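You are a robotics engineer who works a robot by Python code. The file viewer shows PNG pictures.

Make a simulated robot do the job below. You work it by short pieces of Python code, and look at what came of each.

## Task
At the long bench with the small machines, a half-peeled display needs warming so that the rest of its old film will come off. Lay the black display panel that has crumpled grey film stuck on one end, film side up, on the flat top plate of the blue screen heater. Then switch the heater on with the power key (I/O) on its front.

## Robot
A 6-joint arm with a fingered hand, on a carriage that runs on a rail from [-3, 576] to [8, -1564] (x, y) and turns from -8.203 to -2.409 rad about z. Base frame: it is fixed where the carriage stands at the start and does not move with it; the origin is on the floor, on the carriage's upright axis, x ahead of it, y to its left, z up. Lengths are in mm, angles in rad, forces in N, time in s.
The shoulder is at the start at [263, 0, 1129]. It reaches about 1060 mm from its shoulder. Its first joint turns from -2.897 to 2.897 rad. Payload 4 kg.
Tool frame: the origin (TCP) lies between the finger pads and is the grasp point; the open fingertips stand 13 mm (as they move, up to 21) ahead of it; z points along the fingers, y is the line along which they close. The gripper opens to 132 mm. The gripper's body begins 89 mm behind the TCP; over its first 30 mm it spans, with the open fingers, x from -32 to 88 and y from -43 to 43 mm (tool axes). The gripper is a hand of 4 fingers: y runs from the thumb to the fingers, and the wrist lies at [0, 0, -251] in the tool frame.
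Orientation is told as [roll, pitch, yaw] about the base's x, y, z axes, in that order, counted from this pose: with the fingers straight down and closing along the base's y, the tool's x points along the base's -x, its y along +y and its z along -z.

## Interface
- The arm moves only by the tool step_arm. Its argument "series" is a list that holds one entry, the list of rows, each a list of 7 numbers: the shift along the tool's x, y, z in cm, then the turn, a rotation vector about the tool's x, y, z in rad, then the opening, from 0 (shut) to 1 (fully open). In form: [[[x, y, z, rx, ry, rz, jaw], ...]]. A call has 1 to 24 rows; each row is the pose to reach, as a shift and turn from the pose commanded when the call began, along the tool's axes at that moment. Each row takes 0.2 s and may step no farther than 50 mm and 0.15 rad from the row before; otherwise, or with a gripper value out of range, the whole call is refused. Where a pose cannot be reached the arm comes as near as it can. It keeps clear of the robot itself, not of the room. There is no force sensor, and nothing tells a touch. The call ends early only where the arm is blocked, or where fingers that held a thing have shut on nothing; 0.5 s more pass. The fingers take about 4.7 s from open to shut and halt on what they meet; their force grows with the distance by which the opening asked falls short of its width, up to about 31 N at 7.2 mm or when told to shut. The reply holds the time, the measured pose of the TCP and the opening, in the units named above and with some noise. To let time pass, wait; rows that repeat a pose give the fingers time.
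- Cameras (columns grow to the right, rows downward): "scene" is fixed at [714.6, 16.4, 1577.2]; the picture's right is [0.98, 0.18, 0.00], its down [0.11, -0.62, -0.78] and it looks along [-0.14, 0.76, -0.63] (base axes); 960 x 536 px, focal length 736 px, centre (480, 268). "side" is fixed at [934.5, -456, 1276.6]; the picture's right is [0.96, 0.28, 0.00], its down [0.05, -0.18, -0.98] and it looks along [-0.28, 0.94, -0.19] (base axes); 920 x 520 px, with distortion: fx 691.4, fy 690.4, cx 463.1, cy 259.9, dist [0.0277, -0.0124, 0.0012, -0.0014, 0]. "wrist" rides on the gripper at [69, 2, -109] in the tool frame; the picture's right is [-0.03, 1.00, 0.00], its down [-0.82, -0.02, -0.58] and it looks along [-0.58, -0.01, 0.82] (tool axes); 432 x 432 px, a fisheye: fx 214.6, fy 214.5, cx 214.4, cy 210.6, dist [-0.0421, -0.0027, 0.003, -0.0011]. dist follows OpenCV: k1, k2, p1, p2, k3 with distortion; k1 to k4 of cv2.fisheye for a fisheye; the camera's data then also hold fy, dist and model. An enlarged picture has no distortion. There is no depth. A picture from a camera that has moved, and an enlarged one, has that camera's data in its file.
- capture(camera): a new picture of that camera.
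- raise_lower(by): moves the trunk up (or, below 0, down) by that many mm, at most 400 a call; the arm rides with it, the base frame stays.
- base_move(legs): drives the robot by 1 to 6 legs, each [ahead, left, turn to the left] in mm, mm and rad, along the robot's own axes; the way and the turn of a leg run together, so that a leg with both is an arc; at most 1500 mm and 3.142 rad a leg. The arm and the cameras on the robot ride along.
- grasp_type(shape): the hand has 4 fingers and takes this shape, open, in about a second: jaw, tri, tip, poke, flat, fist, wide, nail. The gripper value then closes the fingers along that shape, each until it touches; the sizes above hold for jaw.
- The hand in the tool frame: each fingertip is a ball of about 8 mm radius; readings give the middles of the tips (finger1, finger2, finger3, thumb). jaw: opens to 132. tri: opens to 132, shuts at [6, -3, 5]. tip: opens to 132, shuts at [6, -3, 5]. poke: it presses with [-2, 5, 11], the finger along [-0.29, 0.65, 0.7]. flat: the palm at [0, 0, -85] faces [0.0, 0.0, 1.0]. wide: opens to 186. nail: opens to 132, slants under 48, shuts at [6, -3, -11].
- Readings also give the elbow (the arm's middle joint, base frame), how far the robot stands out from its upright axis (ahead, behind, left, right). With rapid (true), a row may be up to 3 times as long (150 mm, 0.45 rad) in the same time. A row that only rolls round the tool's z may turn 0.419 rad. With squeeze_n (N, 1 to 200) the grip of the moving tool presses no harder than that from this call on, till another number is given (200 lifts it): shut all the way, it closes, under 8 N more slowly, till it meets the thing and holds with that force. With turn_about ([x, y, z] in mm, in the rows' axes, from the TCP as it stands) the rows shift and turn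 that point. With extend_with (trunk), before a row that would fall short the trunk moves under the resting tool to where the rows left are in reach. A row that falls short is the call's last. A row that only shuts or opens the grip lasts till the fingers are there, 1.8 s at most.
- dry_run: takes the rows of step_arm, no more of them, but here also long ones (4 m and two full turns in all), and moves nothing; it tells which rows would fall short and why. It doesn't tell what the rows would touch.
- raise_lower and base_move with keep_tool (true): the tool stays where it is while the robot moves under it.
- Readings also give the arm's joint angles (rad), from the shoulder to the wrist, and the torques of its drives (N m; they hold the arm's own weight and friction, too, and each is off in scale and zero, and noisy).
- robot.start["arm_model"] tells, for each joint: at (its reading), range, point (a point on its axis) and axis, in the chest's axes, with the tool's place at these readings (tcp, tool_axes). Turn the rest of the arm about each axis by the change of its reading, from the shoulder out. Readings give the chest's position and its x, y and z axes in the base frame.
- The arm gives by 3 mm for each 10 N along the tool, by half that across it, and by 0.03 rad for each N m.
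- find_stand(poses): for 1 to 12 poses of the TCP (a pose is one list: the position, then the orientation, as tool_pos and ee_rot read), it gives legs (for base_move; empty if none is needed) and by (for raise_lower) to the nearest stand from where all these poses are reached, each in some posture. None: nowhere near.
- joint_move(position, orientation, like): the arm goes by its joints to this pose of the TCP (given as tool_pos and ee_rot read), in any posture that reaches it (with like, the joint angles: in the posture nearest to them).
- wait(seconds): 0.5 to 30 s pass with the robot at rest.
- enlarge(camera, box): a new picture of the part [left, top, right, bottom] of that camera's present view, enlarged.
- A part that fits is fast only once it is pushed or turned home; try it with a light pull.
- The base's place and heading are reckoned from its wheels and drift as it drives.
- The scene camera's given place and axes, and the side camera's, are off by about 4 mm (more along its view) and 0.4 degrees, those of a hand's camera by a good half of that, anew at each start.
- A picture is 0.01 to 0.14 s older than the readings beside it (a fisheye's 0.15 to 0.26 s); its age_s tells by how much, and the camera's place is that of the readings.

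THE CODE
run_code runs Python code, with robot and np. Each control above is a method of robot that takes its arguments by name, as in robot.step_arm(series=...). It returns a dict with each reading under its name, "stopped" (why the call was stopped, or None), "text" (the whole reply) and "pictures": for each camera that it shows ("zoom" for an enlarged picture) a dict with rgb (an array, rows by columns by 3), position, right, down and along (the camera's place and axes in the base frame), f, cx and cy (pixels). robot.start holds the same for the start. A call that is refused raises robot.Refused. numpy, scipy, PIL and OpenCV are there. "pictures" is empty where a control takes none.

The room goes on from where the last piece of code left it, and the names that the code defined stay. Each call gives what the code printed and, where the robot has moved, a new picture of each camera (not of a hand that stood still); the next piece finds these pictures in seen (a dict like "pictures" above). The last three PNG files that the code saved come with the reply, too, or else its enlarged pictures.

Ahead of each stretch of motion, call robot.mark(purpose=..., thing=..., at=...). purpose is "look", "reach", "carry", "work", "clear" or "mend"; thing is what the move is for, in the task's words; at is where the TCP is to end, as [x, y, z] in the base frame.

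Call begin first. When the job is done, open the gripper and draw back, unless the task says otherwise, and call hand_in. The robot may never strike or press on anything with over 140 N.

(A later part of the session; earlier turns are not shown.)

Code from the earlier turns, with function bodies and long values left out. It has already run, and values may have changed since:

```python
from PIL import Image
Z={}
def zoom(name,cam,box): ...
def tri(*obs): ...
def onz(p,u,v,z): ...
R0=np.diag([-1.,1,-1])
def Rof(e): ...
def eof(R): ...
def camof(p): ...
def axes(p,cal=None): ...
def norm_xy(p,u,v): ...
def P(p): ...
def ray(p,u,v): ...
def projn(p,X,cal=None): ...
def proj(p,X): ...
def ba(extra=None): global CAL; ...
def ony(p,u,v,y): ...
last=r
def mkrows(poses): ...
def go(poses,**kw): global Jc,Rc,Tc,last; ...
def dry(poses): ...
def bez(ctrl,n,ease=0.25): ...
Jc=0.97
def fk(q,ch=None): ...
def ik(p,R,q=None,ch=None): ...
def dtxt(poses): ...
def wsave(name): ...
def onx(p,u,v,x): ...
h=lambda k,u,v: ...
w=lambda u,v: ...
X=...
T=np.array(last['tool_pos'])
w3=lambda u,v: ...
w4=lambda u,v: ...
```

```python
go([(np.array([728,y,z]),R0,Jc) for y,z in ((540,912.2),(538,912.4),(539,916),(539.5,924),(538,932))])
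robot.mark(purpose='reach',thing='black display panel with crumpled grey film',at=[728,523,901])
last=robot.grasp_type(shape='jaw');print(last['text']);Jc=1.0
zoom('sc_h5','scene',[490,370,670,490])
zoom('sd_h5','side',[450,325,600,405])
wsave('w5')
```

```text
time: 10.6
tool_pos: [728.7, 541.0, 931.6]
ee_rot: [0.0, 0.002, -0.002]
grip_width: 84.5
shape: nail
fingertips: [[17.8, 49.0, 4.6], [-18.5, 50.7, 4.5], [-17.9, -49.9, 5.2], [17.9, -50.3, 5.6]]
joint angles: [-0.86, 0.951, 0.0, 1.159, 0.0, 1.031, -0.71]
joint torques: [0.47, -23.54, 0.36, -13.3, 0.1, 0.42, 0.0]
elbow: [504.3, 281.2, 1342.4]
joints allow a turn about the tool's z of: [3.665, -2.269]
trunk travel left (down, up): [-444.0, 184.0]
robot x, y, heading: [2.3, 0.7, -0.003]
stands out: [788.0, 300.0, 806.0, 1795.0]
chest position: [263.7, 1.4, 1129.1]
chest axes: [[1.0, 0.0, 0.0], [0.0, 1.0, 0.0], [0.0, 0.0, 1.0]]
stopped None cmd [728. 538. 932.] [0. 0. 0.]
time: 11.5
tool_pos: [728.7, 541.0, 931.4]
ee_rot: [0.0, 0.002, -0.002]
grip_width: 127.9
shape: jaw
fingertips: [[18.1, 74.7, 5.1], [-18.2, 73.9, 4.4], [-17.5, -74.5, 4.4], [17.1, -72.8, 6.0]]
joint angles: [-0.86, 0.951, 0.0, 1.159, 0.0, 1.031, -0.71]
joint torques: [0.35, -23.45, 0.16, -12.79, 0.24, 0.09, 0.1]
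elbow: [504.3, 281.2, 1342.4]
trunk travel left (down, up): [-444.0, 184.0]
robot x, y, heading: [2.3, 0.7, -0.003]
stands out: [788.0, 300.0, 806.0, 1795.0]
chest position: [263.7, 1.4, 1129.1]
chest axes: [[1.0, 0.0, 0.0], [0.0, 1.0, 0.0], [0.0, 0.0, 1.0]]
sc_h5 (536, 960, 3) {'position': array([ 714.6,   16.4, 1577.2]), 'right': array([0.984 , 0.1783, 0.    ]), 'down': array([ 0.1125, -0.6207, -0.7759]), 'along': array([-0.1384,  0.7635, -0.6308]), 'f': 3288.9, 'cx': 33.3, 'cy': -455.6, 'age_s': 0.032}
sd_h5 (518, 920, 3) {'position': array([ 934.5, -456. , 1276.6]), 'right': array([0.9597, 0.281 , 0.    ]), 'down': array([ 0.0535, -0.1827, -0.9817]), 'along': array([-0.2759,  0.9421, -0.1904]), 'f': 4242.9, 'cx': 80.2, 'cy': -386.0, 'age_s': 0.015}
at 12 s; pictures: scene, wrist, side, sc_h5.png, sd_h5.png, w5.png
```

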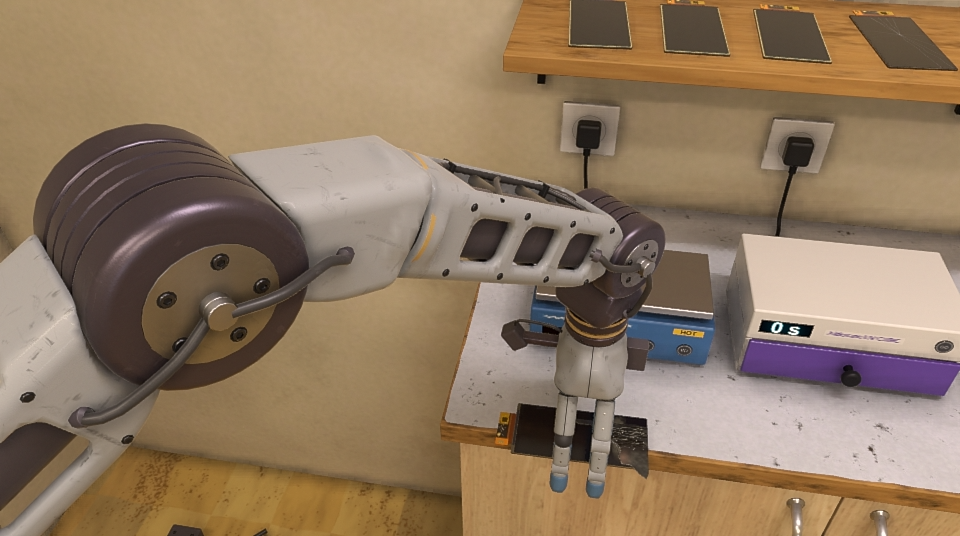

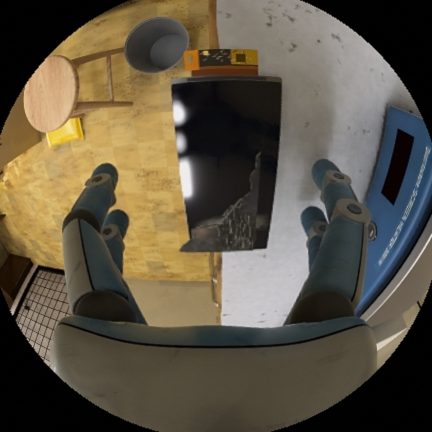

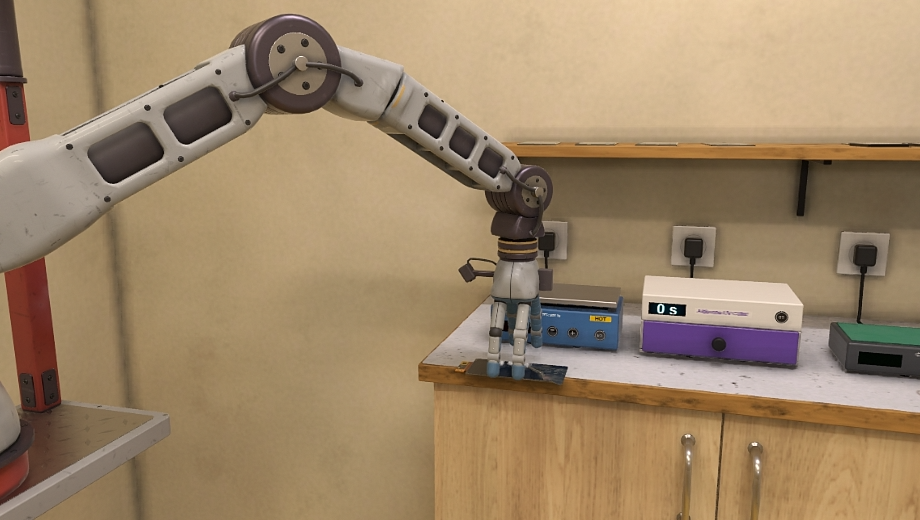

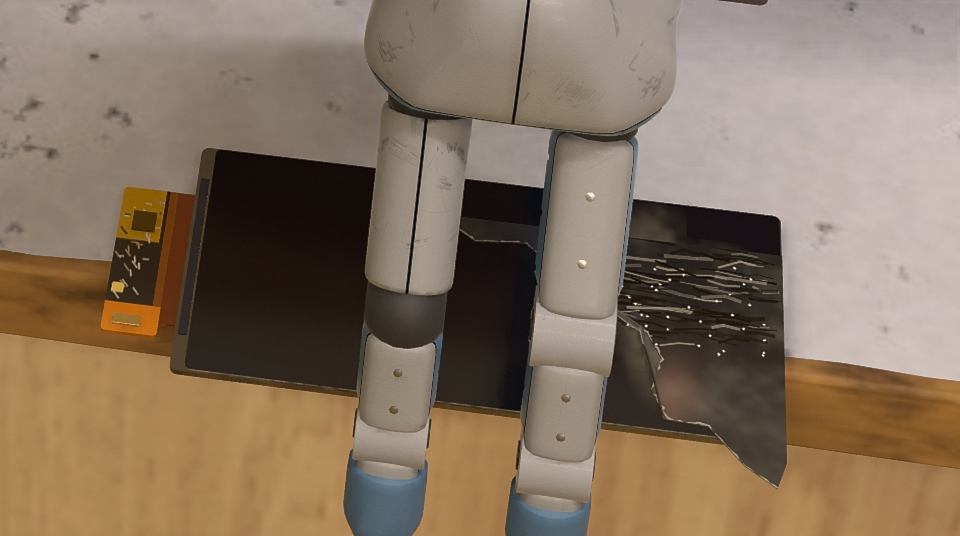

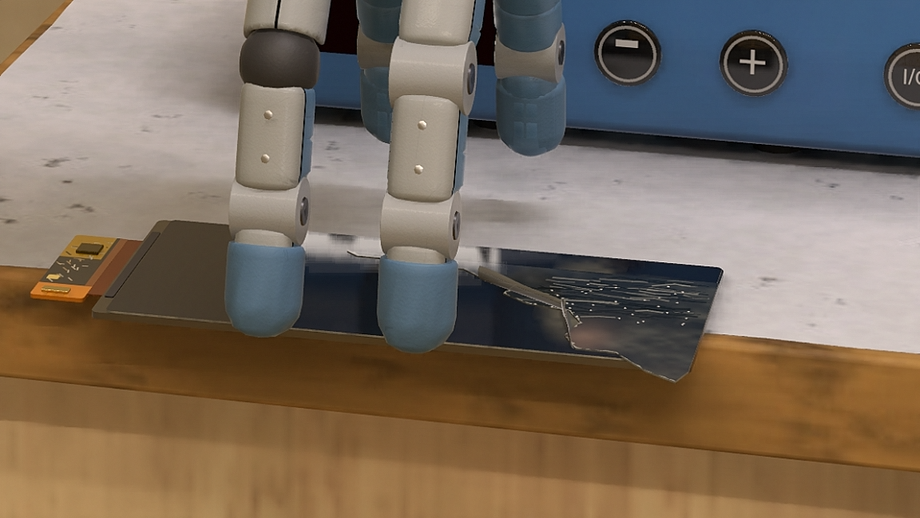

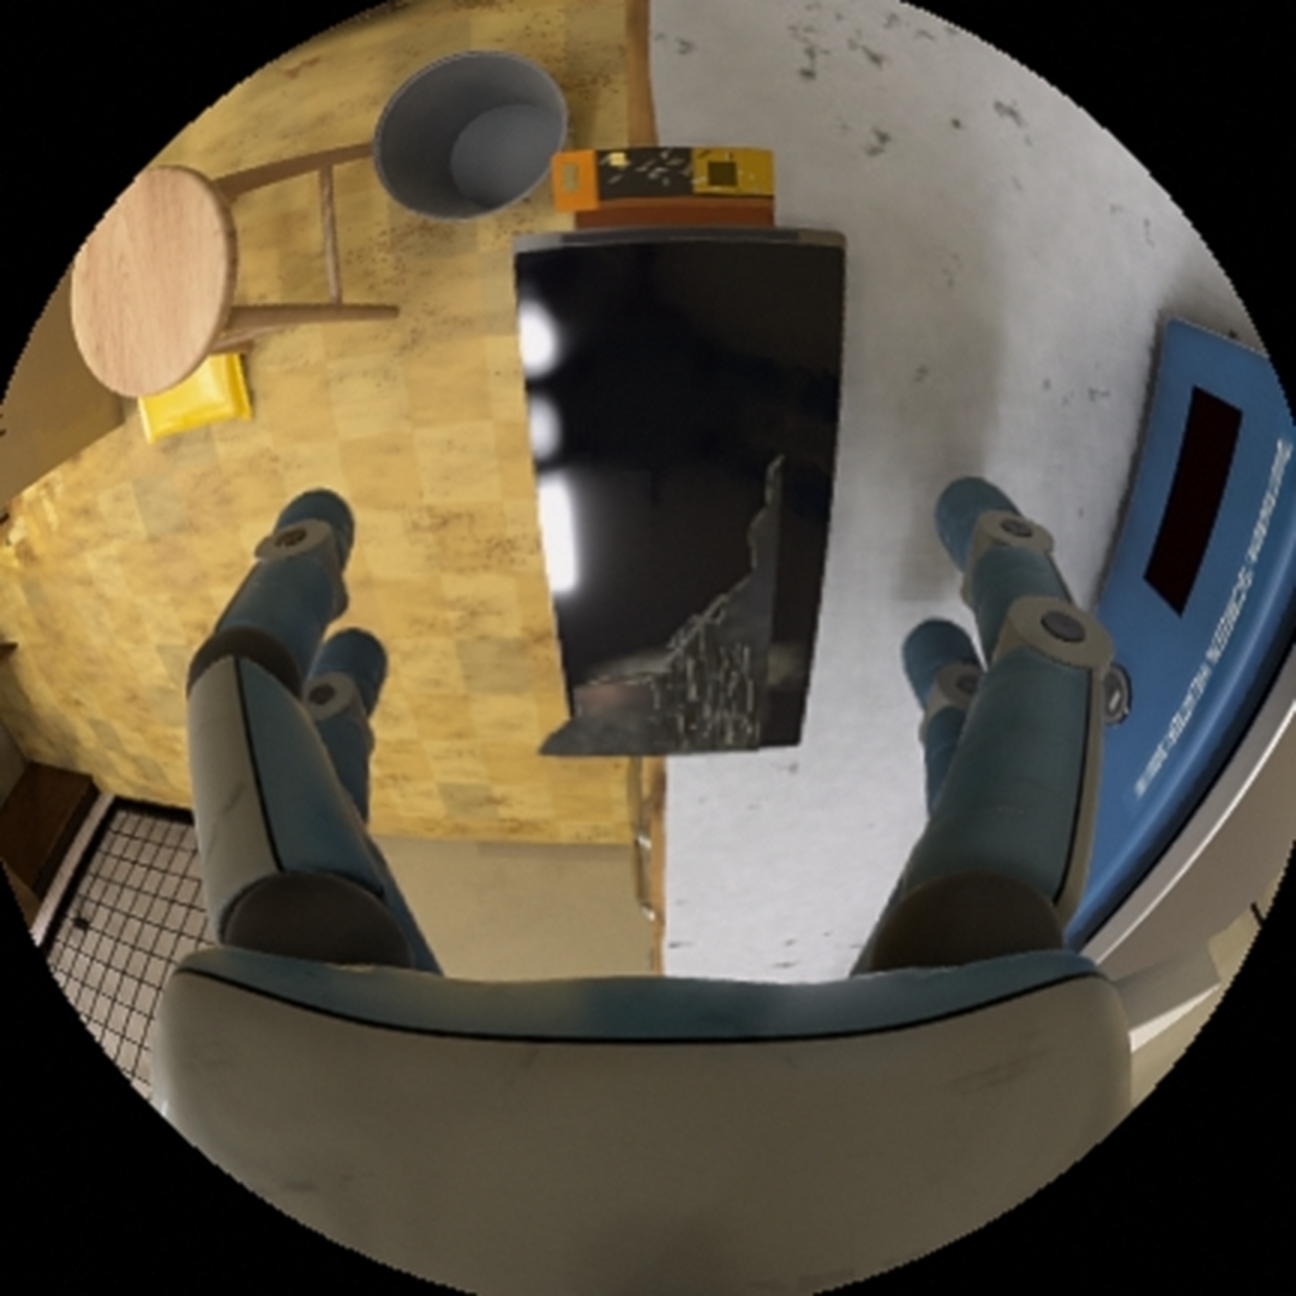

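```python
for n,a,b in [('FL',(170,368),(92,312)),('BL',(203,148),(158,220)),('BR',(780,216),(724,268)),('tip',(777,487),(675,381))]:
    print(n,onz('sc_h5',*a,900.5),tri(('sc_h5',)+a,('sd_h5',)+b))
Tc=np.array(last['tool_pos'])
ps,f=bez([Tc,[728,511,901]],19,ease=.2)
poses=[(p,Rof([np.pi/2*k,0,0.015*k]),1+(0.17-1)*(i+1)/19) for i,(p,k) in enumerate(zip(ps,f))]
t=dtxt(poses);print(t)
if t.startswith('every row'):
    go(poses)
    zoom('sc_h6','scene',[490,390,670,510])
    zoom('sd_h6','side',[450,335,600,415])
    wsave('w6')
```

```text
FL [654.3 514.2 900.5] (array([654.2, 514.6, 900. ]), [0.0, 0.0])
BL [652.5 585.3 900.5] (array([652.3, 585.3, 900.4]), [0.1, 0.1])
BR [802.8 589.1 900.5] (array([802.7, 588.9, 900.7]), [0.0, 0.0])
tip [802.7 505.8 900.5] (array([802.5, 505.2, 901.3]), [0.0, 0.0])
every row is in reach
time: 15.8
tool_pos: [727.1, 511.1, 900.8]
ee_rot: [1.57, -0.006, 0.012]
grip_width: 22.8
shape: jaw
fingertips: [[18.5, 17.6, 4.4], [-17.8, 16.3, 4.5], [-17.9, -15.2, 4.3], [18.4, -15.8, 3.7]]
joint angles: [-0.506, 1.171, 0.0, 1.731, 2.049, 1.457, -2.932]
joint torques: [0.55, -21.97, 0.05, -5.23, 0.48, 1.5, -0.12]
elbow: [619.6, 200.0, 1255.3]
joints allow a turn about the tool's z of: [5.934, 0.0]
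trunk travel left (down, up): [-444.0, 184.0]
robot x, y, heading: [2.3, 0.7, -0.003]
stands out: [778.0, 300.0, 806.0, 1795.0]
chest position: [263.7, 1.4, 1129.1]
chest axes: [[1.0, 0.0, 0.0], [0.0, 1.0, 0.0], [0.0, 0.0, 1.0]]
stopped None cmd [728. 511. 901.] [1.571 0.    0.015]
sc_h6 (536, 960, 3) {'position': array([ 714.6,   16.4, 1577.2]), 'right': array([0.984 , 0.1783, 0.    ]), 'down': array([ 0.1125, -0.6207, -0.7759]), 'along': array([-0.1384,  0.7635, -0.6308]), 'f': 3288.9, 'cx': 33.3, 'cy': -544.9, 'age_s': 0.036}
sd_h6 (518, 920, 3) {'position': array([ 934.5, -456. , 1276.6]), 'right': array([0.9597, 0.281 , 0.    ]), 'down': array([ 0.0535, -0.1827, -0.9817]), 'along': array([-0.2759,  0.9421, -0.1904]), 'f': 4245.1, 'cx': 80.2, 'cy': -447.6, 'age_s': 0.02}
at 16 s; pictures: scene, wrist, side, sc_h6.png, sd_h6.png, w6.png
```

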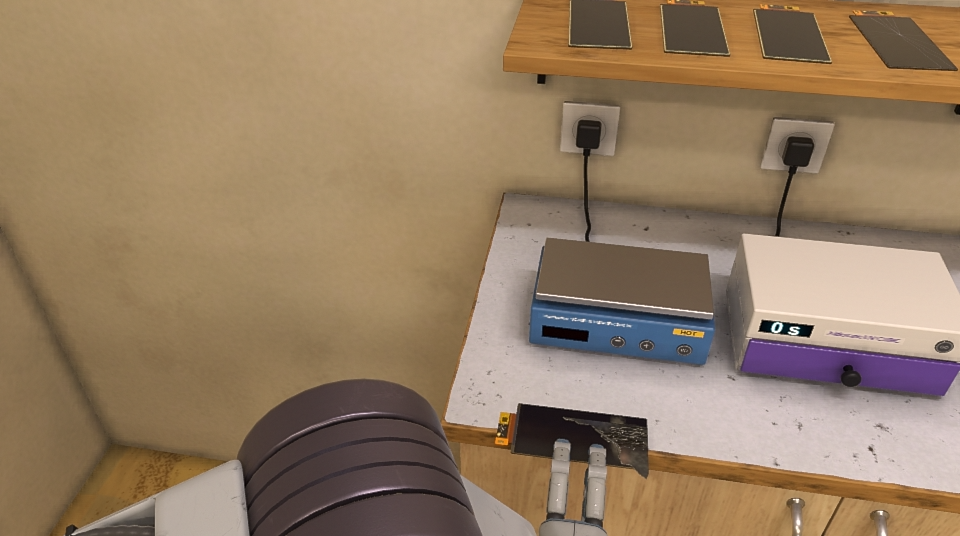

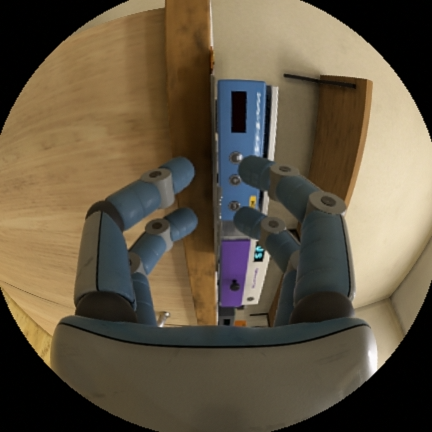

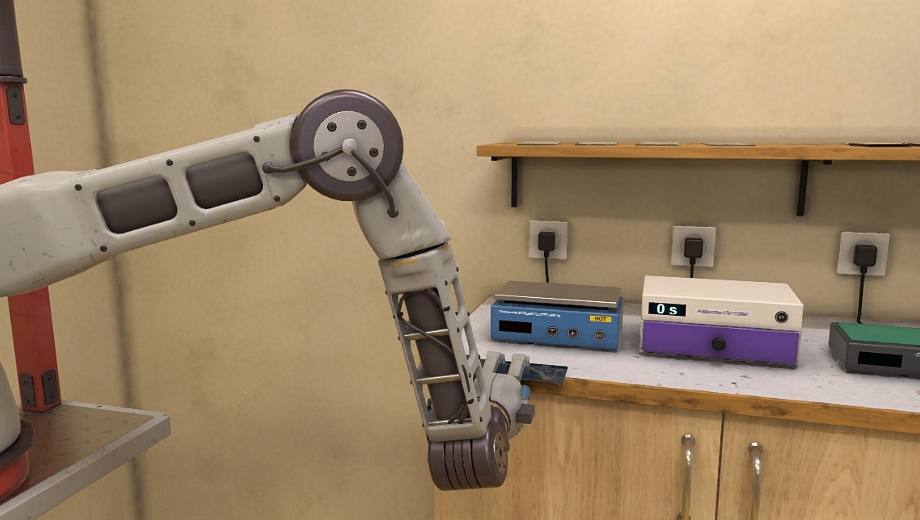

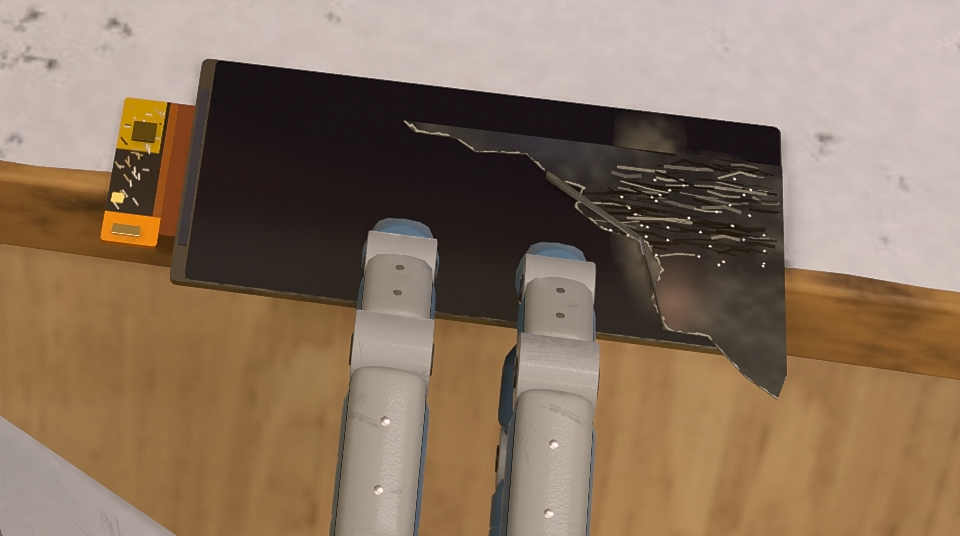

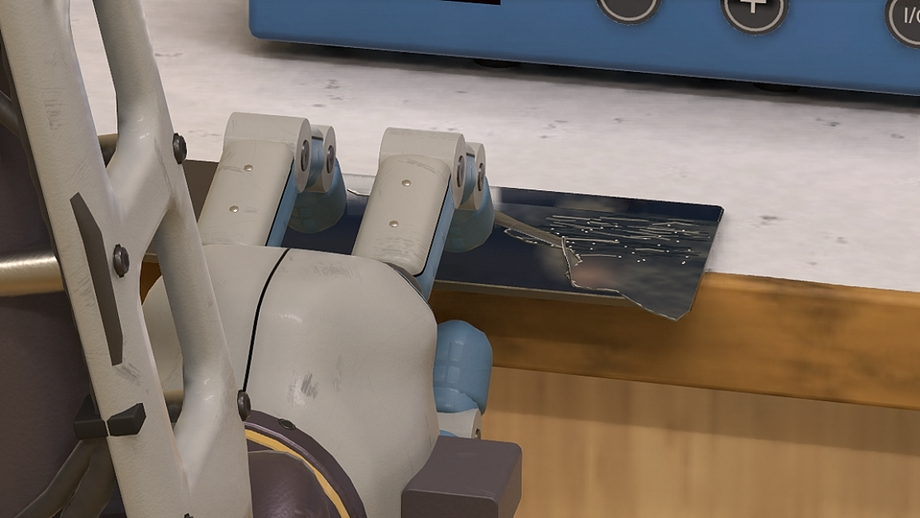

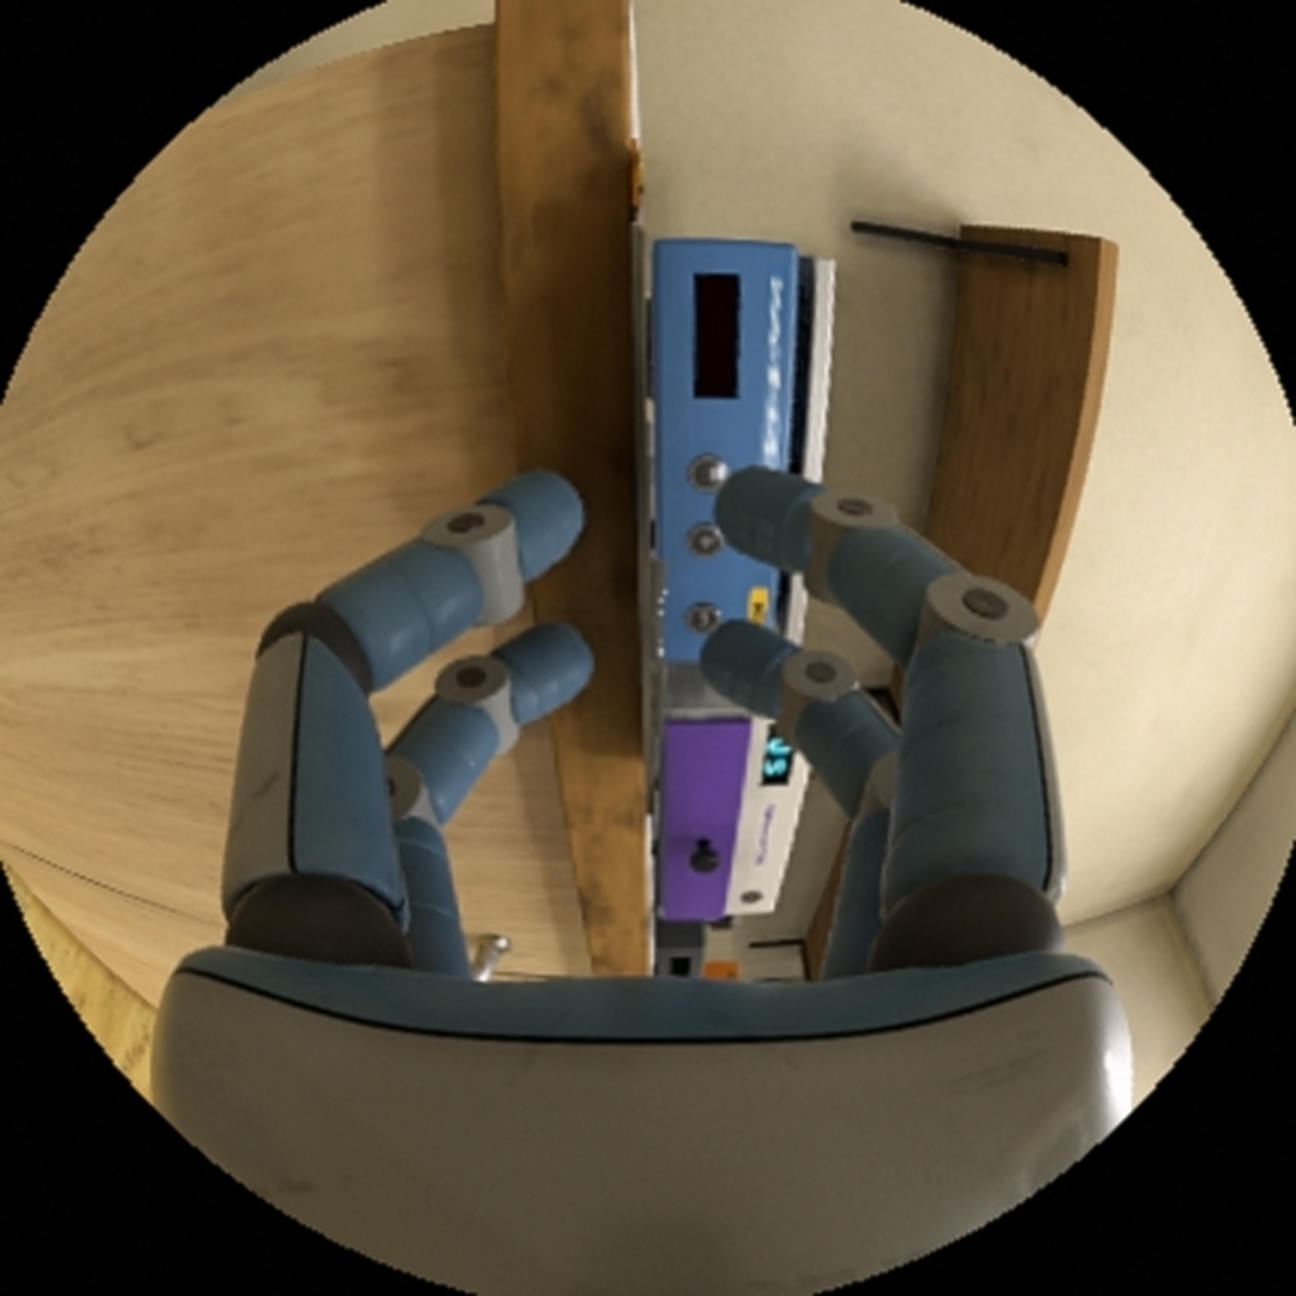

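```python
T=np.array(last['tool_pos']);Rm=Rof(last['ee_rot'])
for t in last['fingertips']:
    X_=T+Rm@np.array(t);print(X_.round(1),proj('sc_h6',X_).round(),proj('sd_h6',X_).round())
RG=Rof([np.pi/2,0.003,0.02])
poses=[(np.array([728.3,516,900.8]),RG,.15),(np.array([728.5,521,900.6]),RG,.125),(np.array([728.5,522.5,900.5]),RG,.10),(np.array([728.5,522.5,900.5]),RG,0)]
t=dtxt(poses);print(t)
if t.startswith('every row'):
    go(poses,squeeze_n=15)
    zoom('sc_h7','scene',[490,390,670,510])
    zoom('sd_h7','side',[450,335,600,415])
    zoom('w7','wrist',[150,130,280,260]);Image.fromarray(Z['w7']['rgb']).resize((864,864),Image.LANCZOS).save('w7.png')
```

```text
[708.4 515.3 918.3] [393. 263.] [303. 201.]
[744.7 515.8 917.2] [543. 285.] [448. 219.]
[745.  515.6 885.7] [532. 364.] [447. 341.]
[708.8 514.6 884.9] [385. 348.] [302. 330.]
every row is in reach
time: 18.0
tool_pos: [727.6, 522.9, 901.0]
ee_rot: [1.569, -0.004, 0.012]
grip_width: 0.0
shape: jaw
fingertips: [[18.4, 5.3, 5.2], [-18.2, 6.0, 4.4], [-17.9, -5.6, 3.7], [18.5, -6.8, 4.5]]
joint angles: [-0.525, 1.175, 0.0, 1.712, 2.066, 1.447, -2.92]
joint torques: [0.72, -22.9, 0.8, -7.67, 0.4, 1.37, -0.03]
elbow: [614.5, 204.4, 1257.1]
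joints allow a turn about the tool's z of: [5.934, 0.0]
trunk travel left (down, up): [-444.0, 184.0]
robot x, y, heading: [2.3, 0.7, -0.003]
stands out: [778.0, 300.0, 806.0, 1795.0]
chest position: [263.7, 1.4, 1129.1]
chest axes: [[1.0, 0.0, 0.0], [0.0, 1.0, 0.0], [0.0, 0.0, 1.0]]
stopped None cmd [728.5 522.5 900.5] [1.571 0.003 0.02 ]
sc_h7 (536, 960, 3) {'position': array([ 714.6,   16.4, 1577.2]), 'right': array([0.984 , 0.1783, 0.    ]), 'down': array([ 0.1125, -0.6207, -0.7759]), 'along': array([-0.1384,  0.7635, -0.6308]), 'f': 3288.9, 'cx': 33.3, 'cy': -544.9, 'age_s': 0.039}
sd_h7 (518, 920, 3) {'position': array([ 934.5, -456. , 1276.6]), 'right': array([0.9597, 0.281 , 0.    ]), 'down': array([ 0.0535, -0.1827, -0.9817]), 'along': array([-0.2759,  0.9421, -0.1904]), 'f': 4245.1, 'cx': 80.2, 'cy': -447.6, 'age_s': 0.022}
w7 (432, 432, 3) {'position': array([661. , 411.9, 902.7]), 'right': array([0.0235, 0.0007, 0.9997]), 'down': array([ 0.8247, -0.5651, -0.019 ]), 'along': array([ 0.5651,  0.8249, -0.0138]), 'f': 649.0, 'cx': 213.6, 'cy': 270.7, 'age_s': 0.206}
at 18 s; pictures: scene, wrist, side, sc_h7.png, sd_h7.png, w7.png
```

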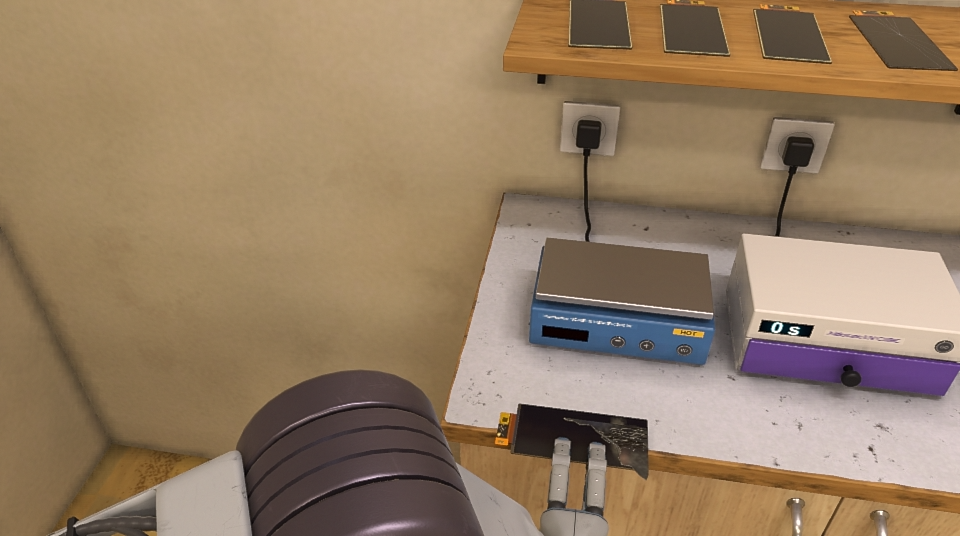

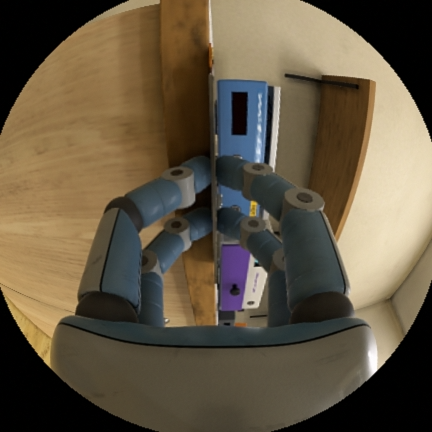

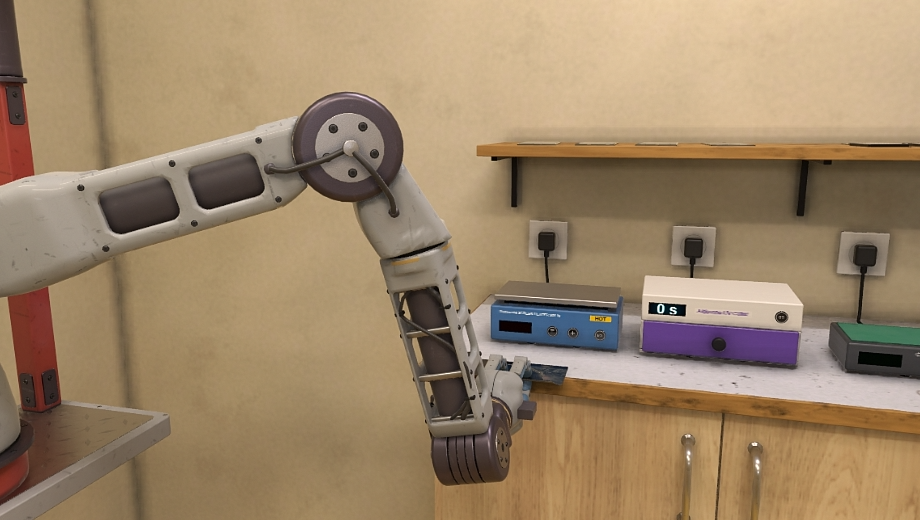

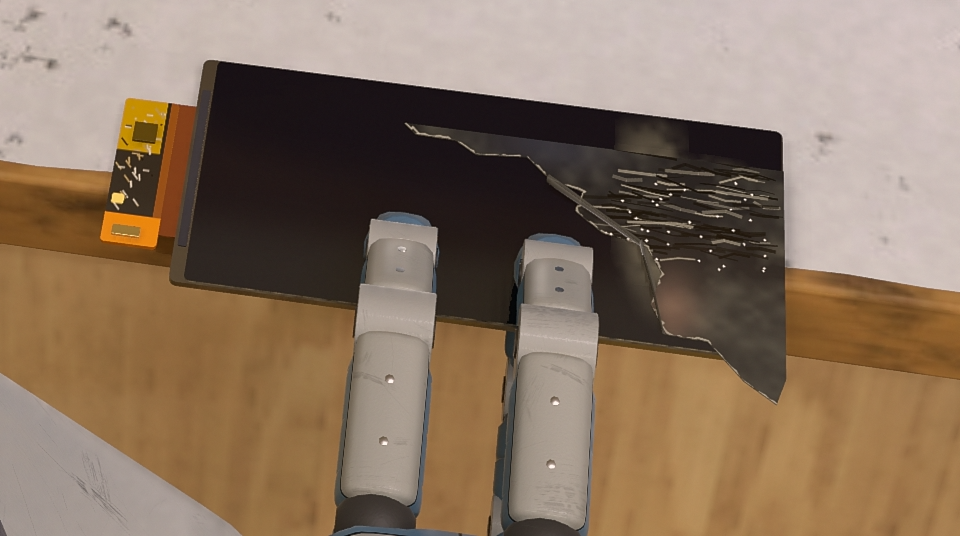

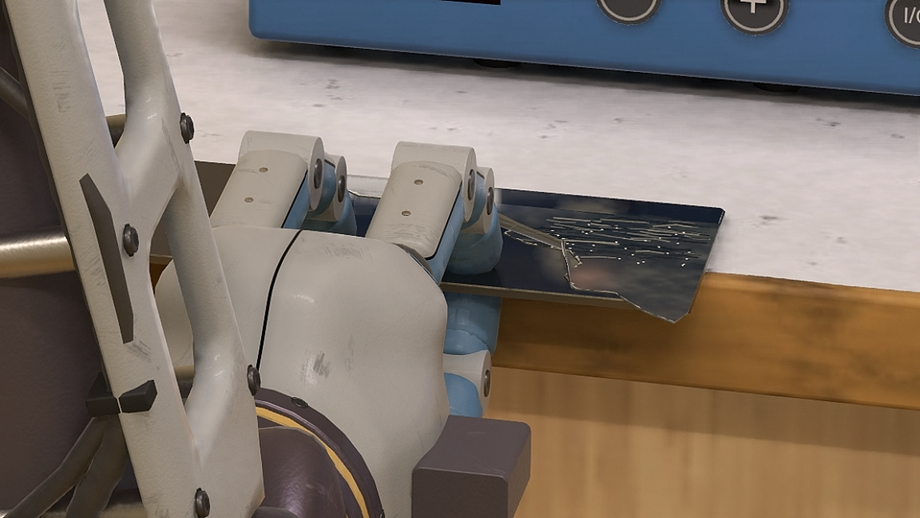

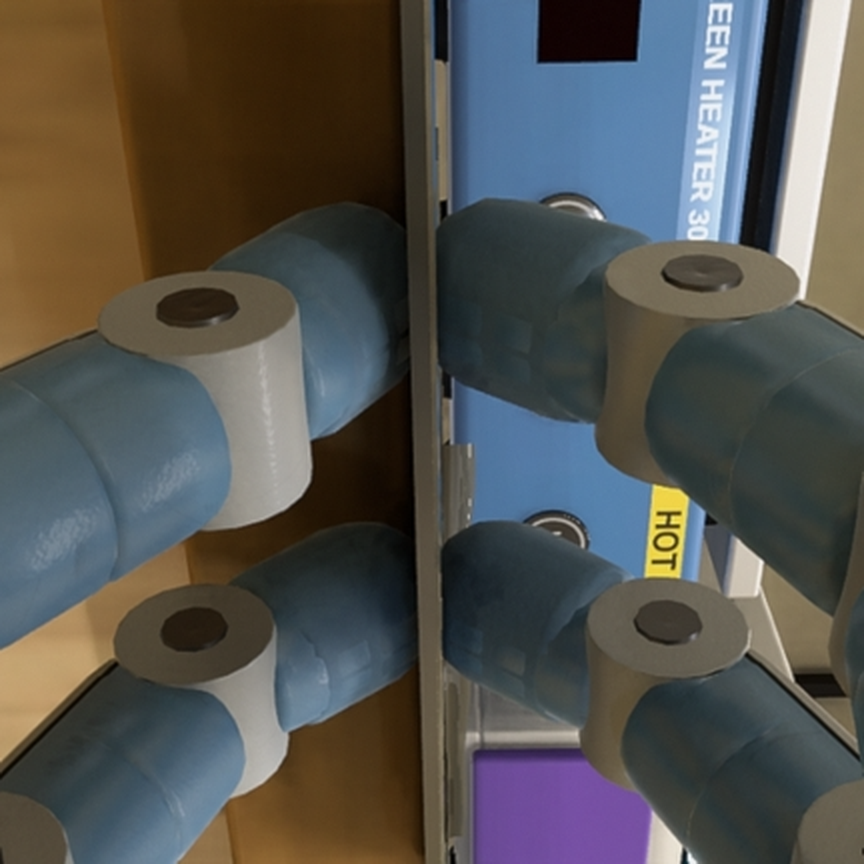

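```python
robot.mark(purpose='carry',thing='black display panel with crumpled grey film',at=[768,671,987])
go([(np.array([728.5+dx,522.5+dy,z]),RG,0) for dx,dy,z in ((0,0,904),(0,0,911),(.5,1,919),(1,3,926))])
def wz(name,box=[150,130,280,260]):
    zoom(name,'wrist',box);Image.fromarray(Z[name]['rgb']).resize((864,864),Image.LANCZOS).save(name+'.png')
zoom('sc_h8','scene',[490,370,670,490])
zoom('sd_h8','side',[450,320,600,400])
wz('w8')
```

```text
time: 19.2
tool_pos: [729.3, 525.6, 925.8]
ee_rot: [1.569, -0.004, 0.012]
grip_width: 0.0
shape: jaw
fingertips: [[18.4, 5.3, 5.2], [-18.2, 6.0, 4.4], [-17.9, -5.6, 3.7], [18.5, -6.8, 4.5]]
joint angles: [-0.527, 1.122, 0.0, 1.737, 2.066, 1.431, -2.896]
joint torques: [0.09, -22.23, 0.22, -7.94, 0.56, 1.47, -0.06]
elbow: [609.1, 200.6, 1278.7]
joints allow a turn about the tool's z of: [5.76, 0.0]
trunk travel left (down, up): [-444.0, 184.0]
robot x, y, heading: [2.3, 0.7, -0.003]
stands out: [781.0, 300.0, 806.0, 1795.0]
chest position: [263.7, 1.4, 1129.0]
chest axes: [[1.0, 0.0, 0.0], [0.0, 1.0, 0.0], [0.0, 0.0, 1.0]]
stopped None cmd [729.5 525.5 926. ] [1.571 0.003 0.02 ]
sc_h8 (536, 960, 3) {'position': array([ 714.6,   16.4, 1577.2]), 'right': array([0.984 , 0.1783, 0.    ]), 'down': array([ 0.1125, -0.6207, -0.7759]), 'along': array([-0.1384,  0.7635, -0.6308]), 'f': 3288.9, 'cx': 33.3, 'cy': -455.6, 'age_s': 0.04}
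sd_h8 (518, 920, 3) {'position': array([ 934.5, -456. , 1276.6]), 'right': array([0.9597, 0.281 , 0.    ]), 'down': array([ 0.0535, -0.1827, -0.9817]), 'along': array([-0.2759,  0.9421, -0.1904]), 'f': 4242.9, 'cx': 80.2, 'cy': -355.5, 'age_s': 0.024}
w8 (432, 432, 3) {'position': array([662.2, 414.6, 927.7]), 'right': array([0.024 , 0.0043, 0.9997]), 'down': array([ 0.8237, -0.5667, -0.0173]), 'along': array([ 0.5664,  0.8239, -0.0172]), 'f': 649.0, 'cx': 213.6, 'cy': 270.7, 'age_s': 0.208}
at 19 s; pictures: scene, wrist, side, sc_h8.png, sd_h8.png, w8.png
```

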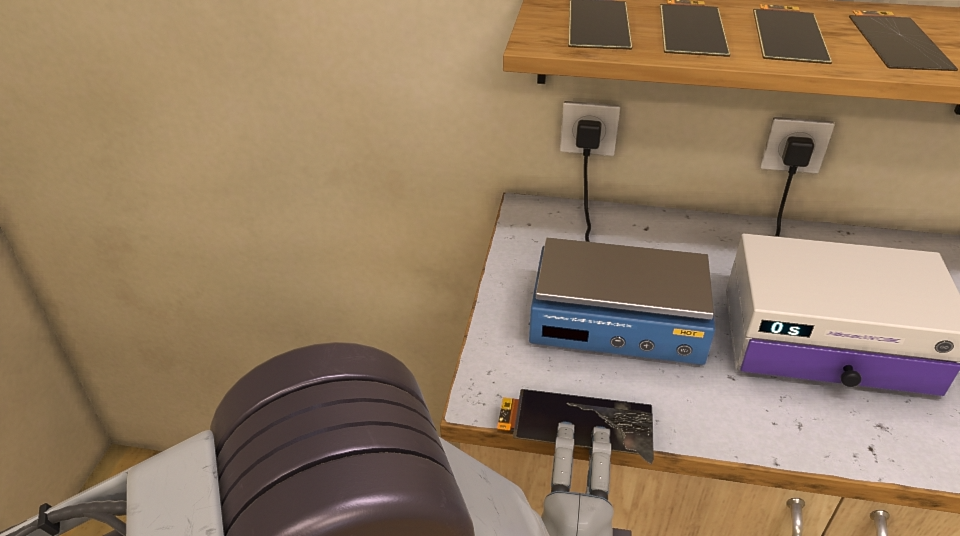

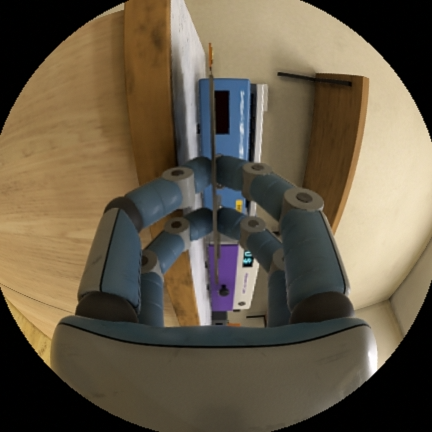

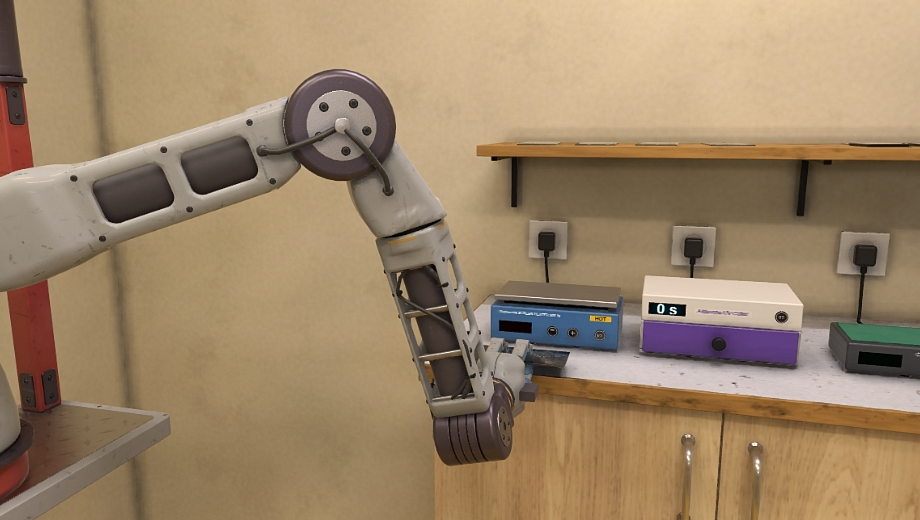

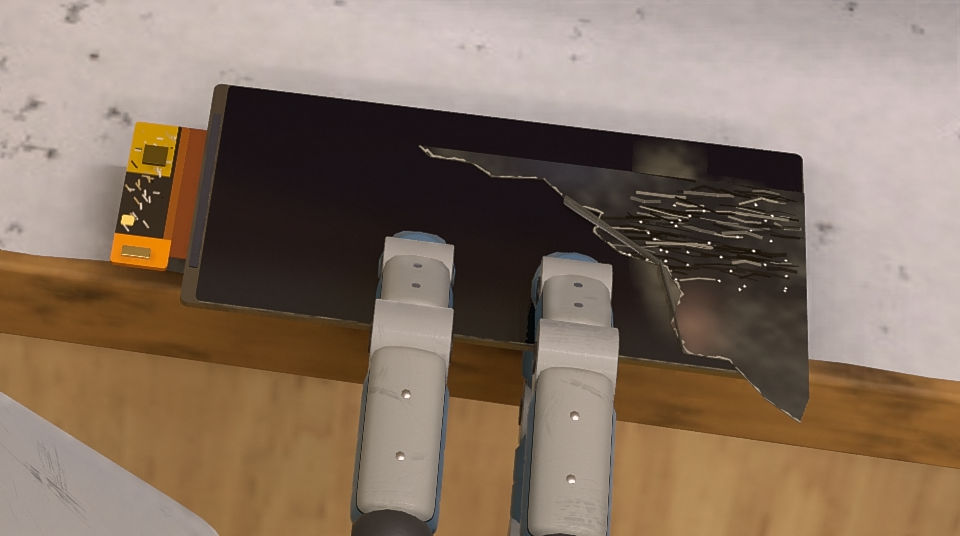

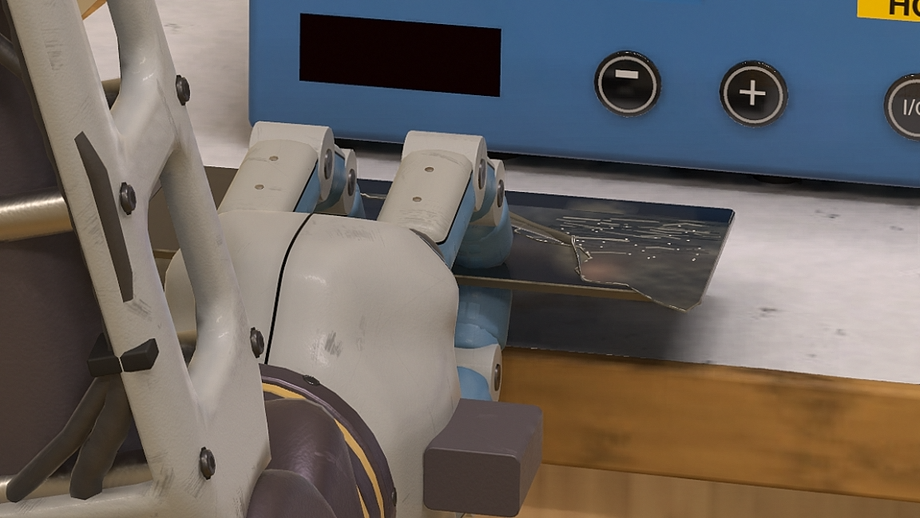

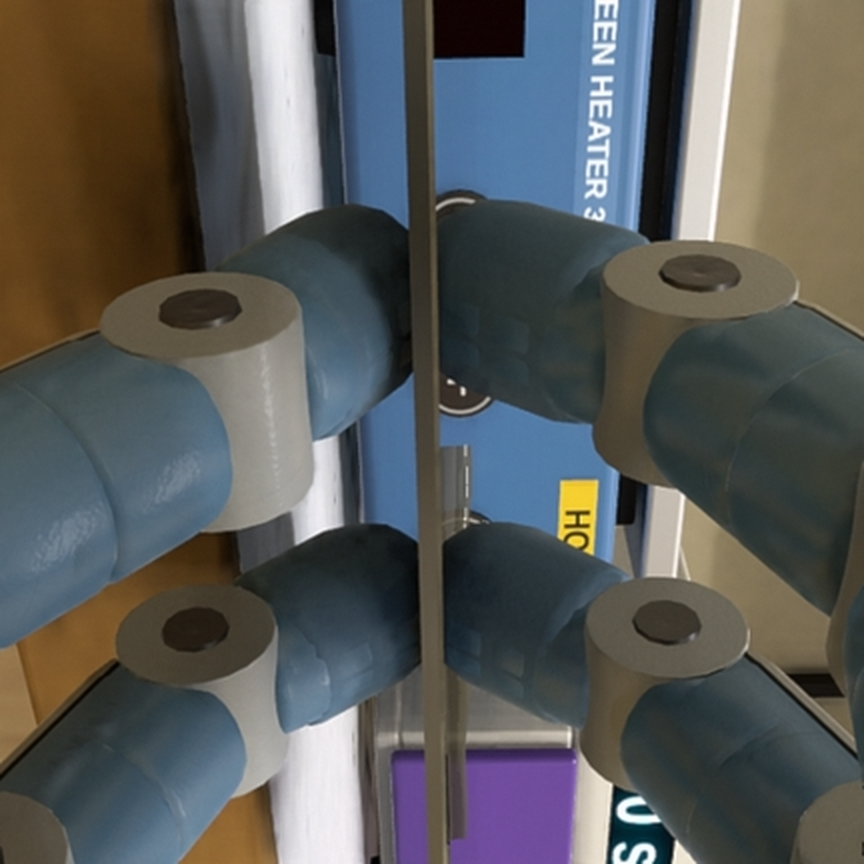

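```python
print('BR',tri(('sc_h8',802,154),('sd_h8',736,210)),'tip',tri(('sc_h8',799,421),('sd_h8',685,310)))
ps,f=bez([Tc,[735,538,1012],[762,610,1024],[767,668,995]],11,ease=.3)
print(np.c_[ps,np.linalg.norm(np.diff(np.vstack([Tc,ps]),axis=0),axis=1)].round())
poses=[(p,Rof([np.pi/2,0.003,0.02-0.016*k]),0) for p,k in zip(ps,f)]
t=dtxt(poses);print(t)
if t.startswith('every row'):
    go(poses)
    zoom('sc_h9','scene',[525,235,725,350])
    zoom('sd_h9','side',[480,265,635,352])
    wz('w9',[130,110,300,280])
```

```text
BR (array([805. , 590. , 924.5]), [0.0, 0.0]) tip (array([804.1, 506. , 926.7]), [0.0, 0.0])
[[ 730.  527.  933.    7.]
 [ 731.  530.  946.   14.]
 [ 734.  537.  965.   20.]
 [ 739.  550.  983.   23.]
 [ 744.  566.  997.   23.]
 [ 750.  586. 1006.   23.]
 [ 756.  608. 1009.   23.]
 [ 761.  630. 1008.   23.]
 [ 765.  649. 1003.   20.]
 [ 766.  662.  998.   14.]
 [ 767.  668.  995.    7.]]
every row is in reach
time: 21.9
tool_pos: [766.3, 666.9, 995.2]
ee_rot: [1.568, 0.0, 0.008]
grip_width: 0.0
shape: jaw
fingertips: [[18.4, 5.3, 5.2], [-18.2, 6.0, 4.4], [-17.9, -5.6, 3.7], [18.5, -6.8, 4.5]]
joint angles: [-0.688, 1.126, 0.0, 1.384, 2.147, 1.189, -2.625]
joint torques: [0.73, -24.3, 0.5, -9.92, 0.81, 1.63, -0.14]
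elbow: [574.8, 255.0, 1271.9]
joints allow a turn about the tool's z of: [5.585, -0.349]
trunk travel left (down, up): [-444.0, 184.0]
robot x, y, heading: [2.3, 0.7, -0.003]
stands out: [825.0, 300.0, 806.0, 1795.0]
chest position: [263.7, 1.4, 1129.1]
chest axes: [[1.0, 0.0, 0.0], [0.0, 1.0, 0.0], [0.0, 0.0, 1.0]]
stopped None cmd [767. 668. 995.] [1.571 0.003 0.004]
sc_h9 (536, 960, 3) {'position': array([ 714.6,   16.4, 1577.2]), 'right': array([0.984 , 0.1783, 0.    ]), 'down': array([ 0.1125, -0.6207, -0.7759]), 'along': array([-0.1384,  0.7635, -0.6308]), 'f': 3431.9, 'cx': -195.8, 'cy': 153.8, 'age_s': 0.026}
sd_h9 (518, 920, 3) {'position': array([ 934.5, -456. , 1276.6]), 'right': array([0.9597, 0.281 , 0.    ]), 'down': array([ 0.0535, -0.1827, -0.9817]), 'along': array([-0.2759,  0.9421, -0.1904]), 'f': 4105.7, 'cx': -100.3, 'cy': -30.1, 'age_s': 0.043}
w9 (432, 432, 3) {'position': array([699. , 557.8, 996.8]), 'right': array([0.025 , 0.0022, 0.9997]), 'down': array([ 0.8198, -0.5723, -0.0192]), 'along': array([ 0.5721,  0.82  , -0.0161]), 'f': 464.9, 'cx': 214.0, 'cy': 260.1, 'age_s': 0.227}
at 22 s; pictures: scene, wrist, side, sc_h9.png, sd_h9.png, w9.png
```

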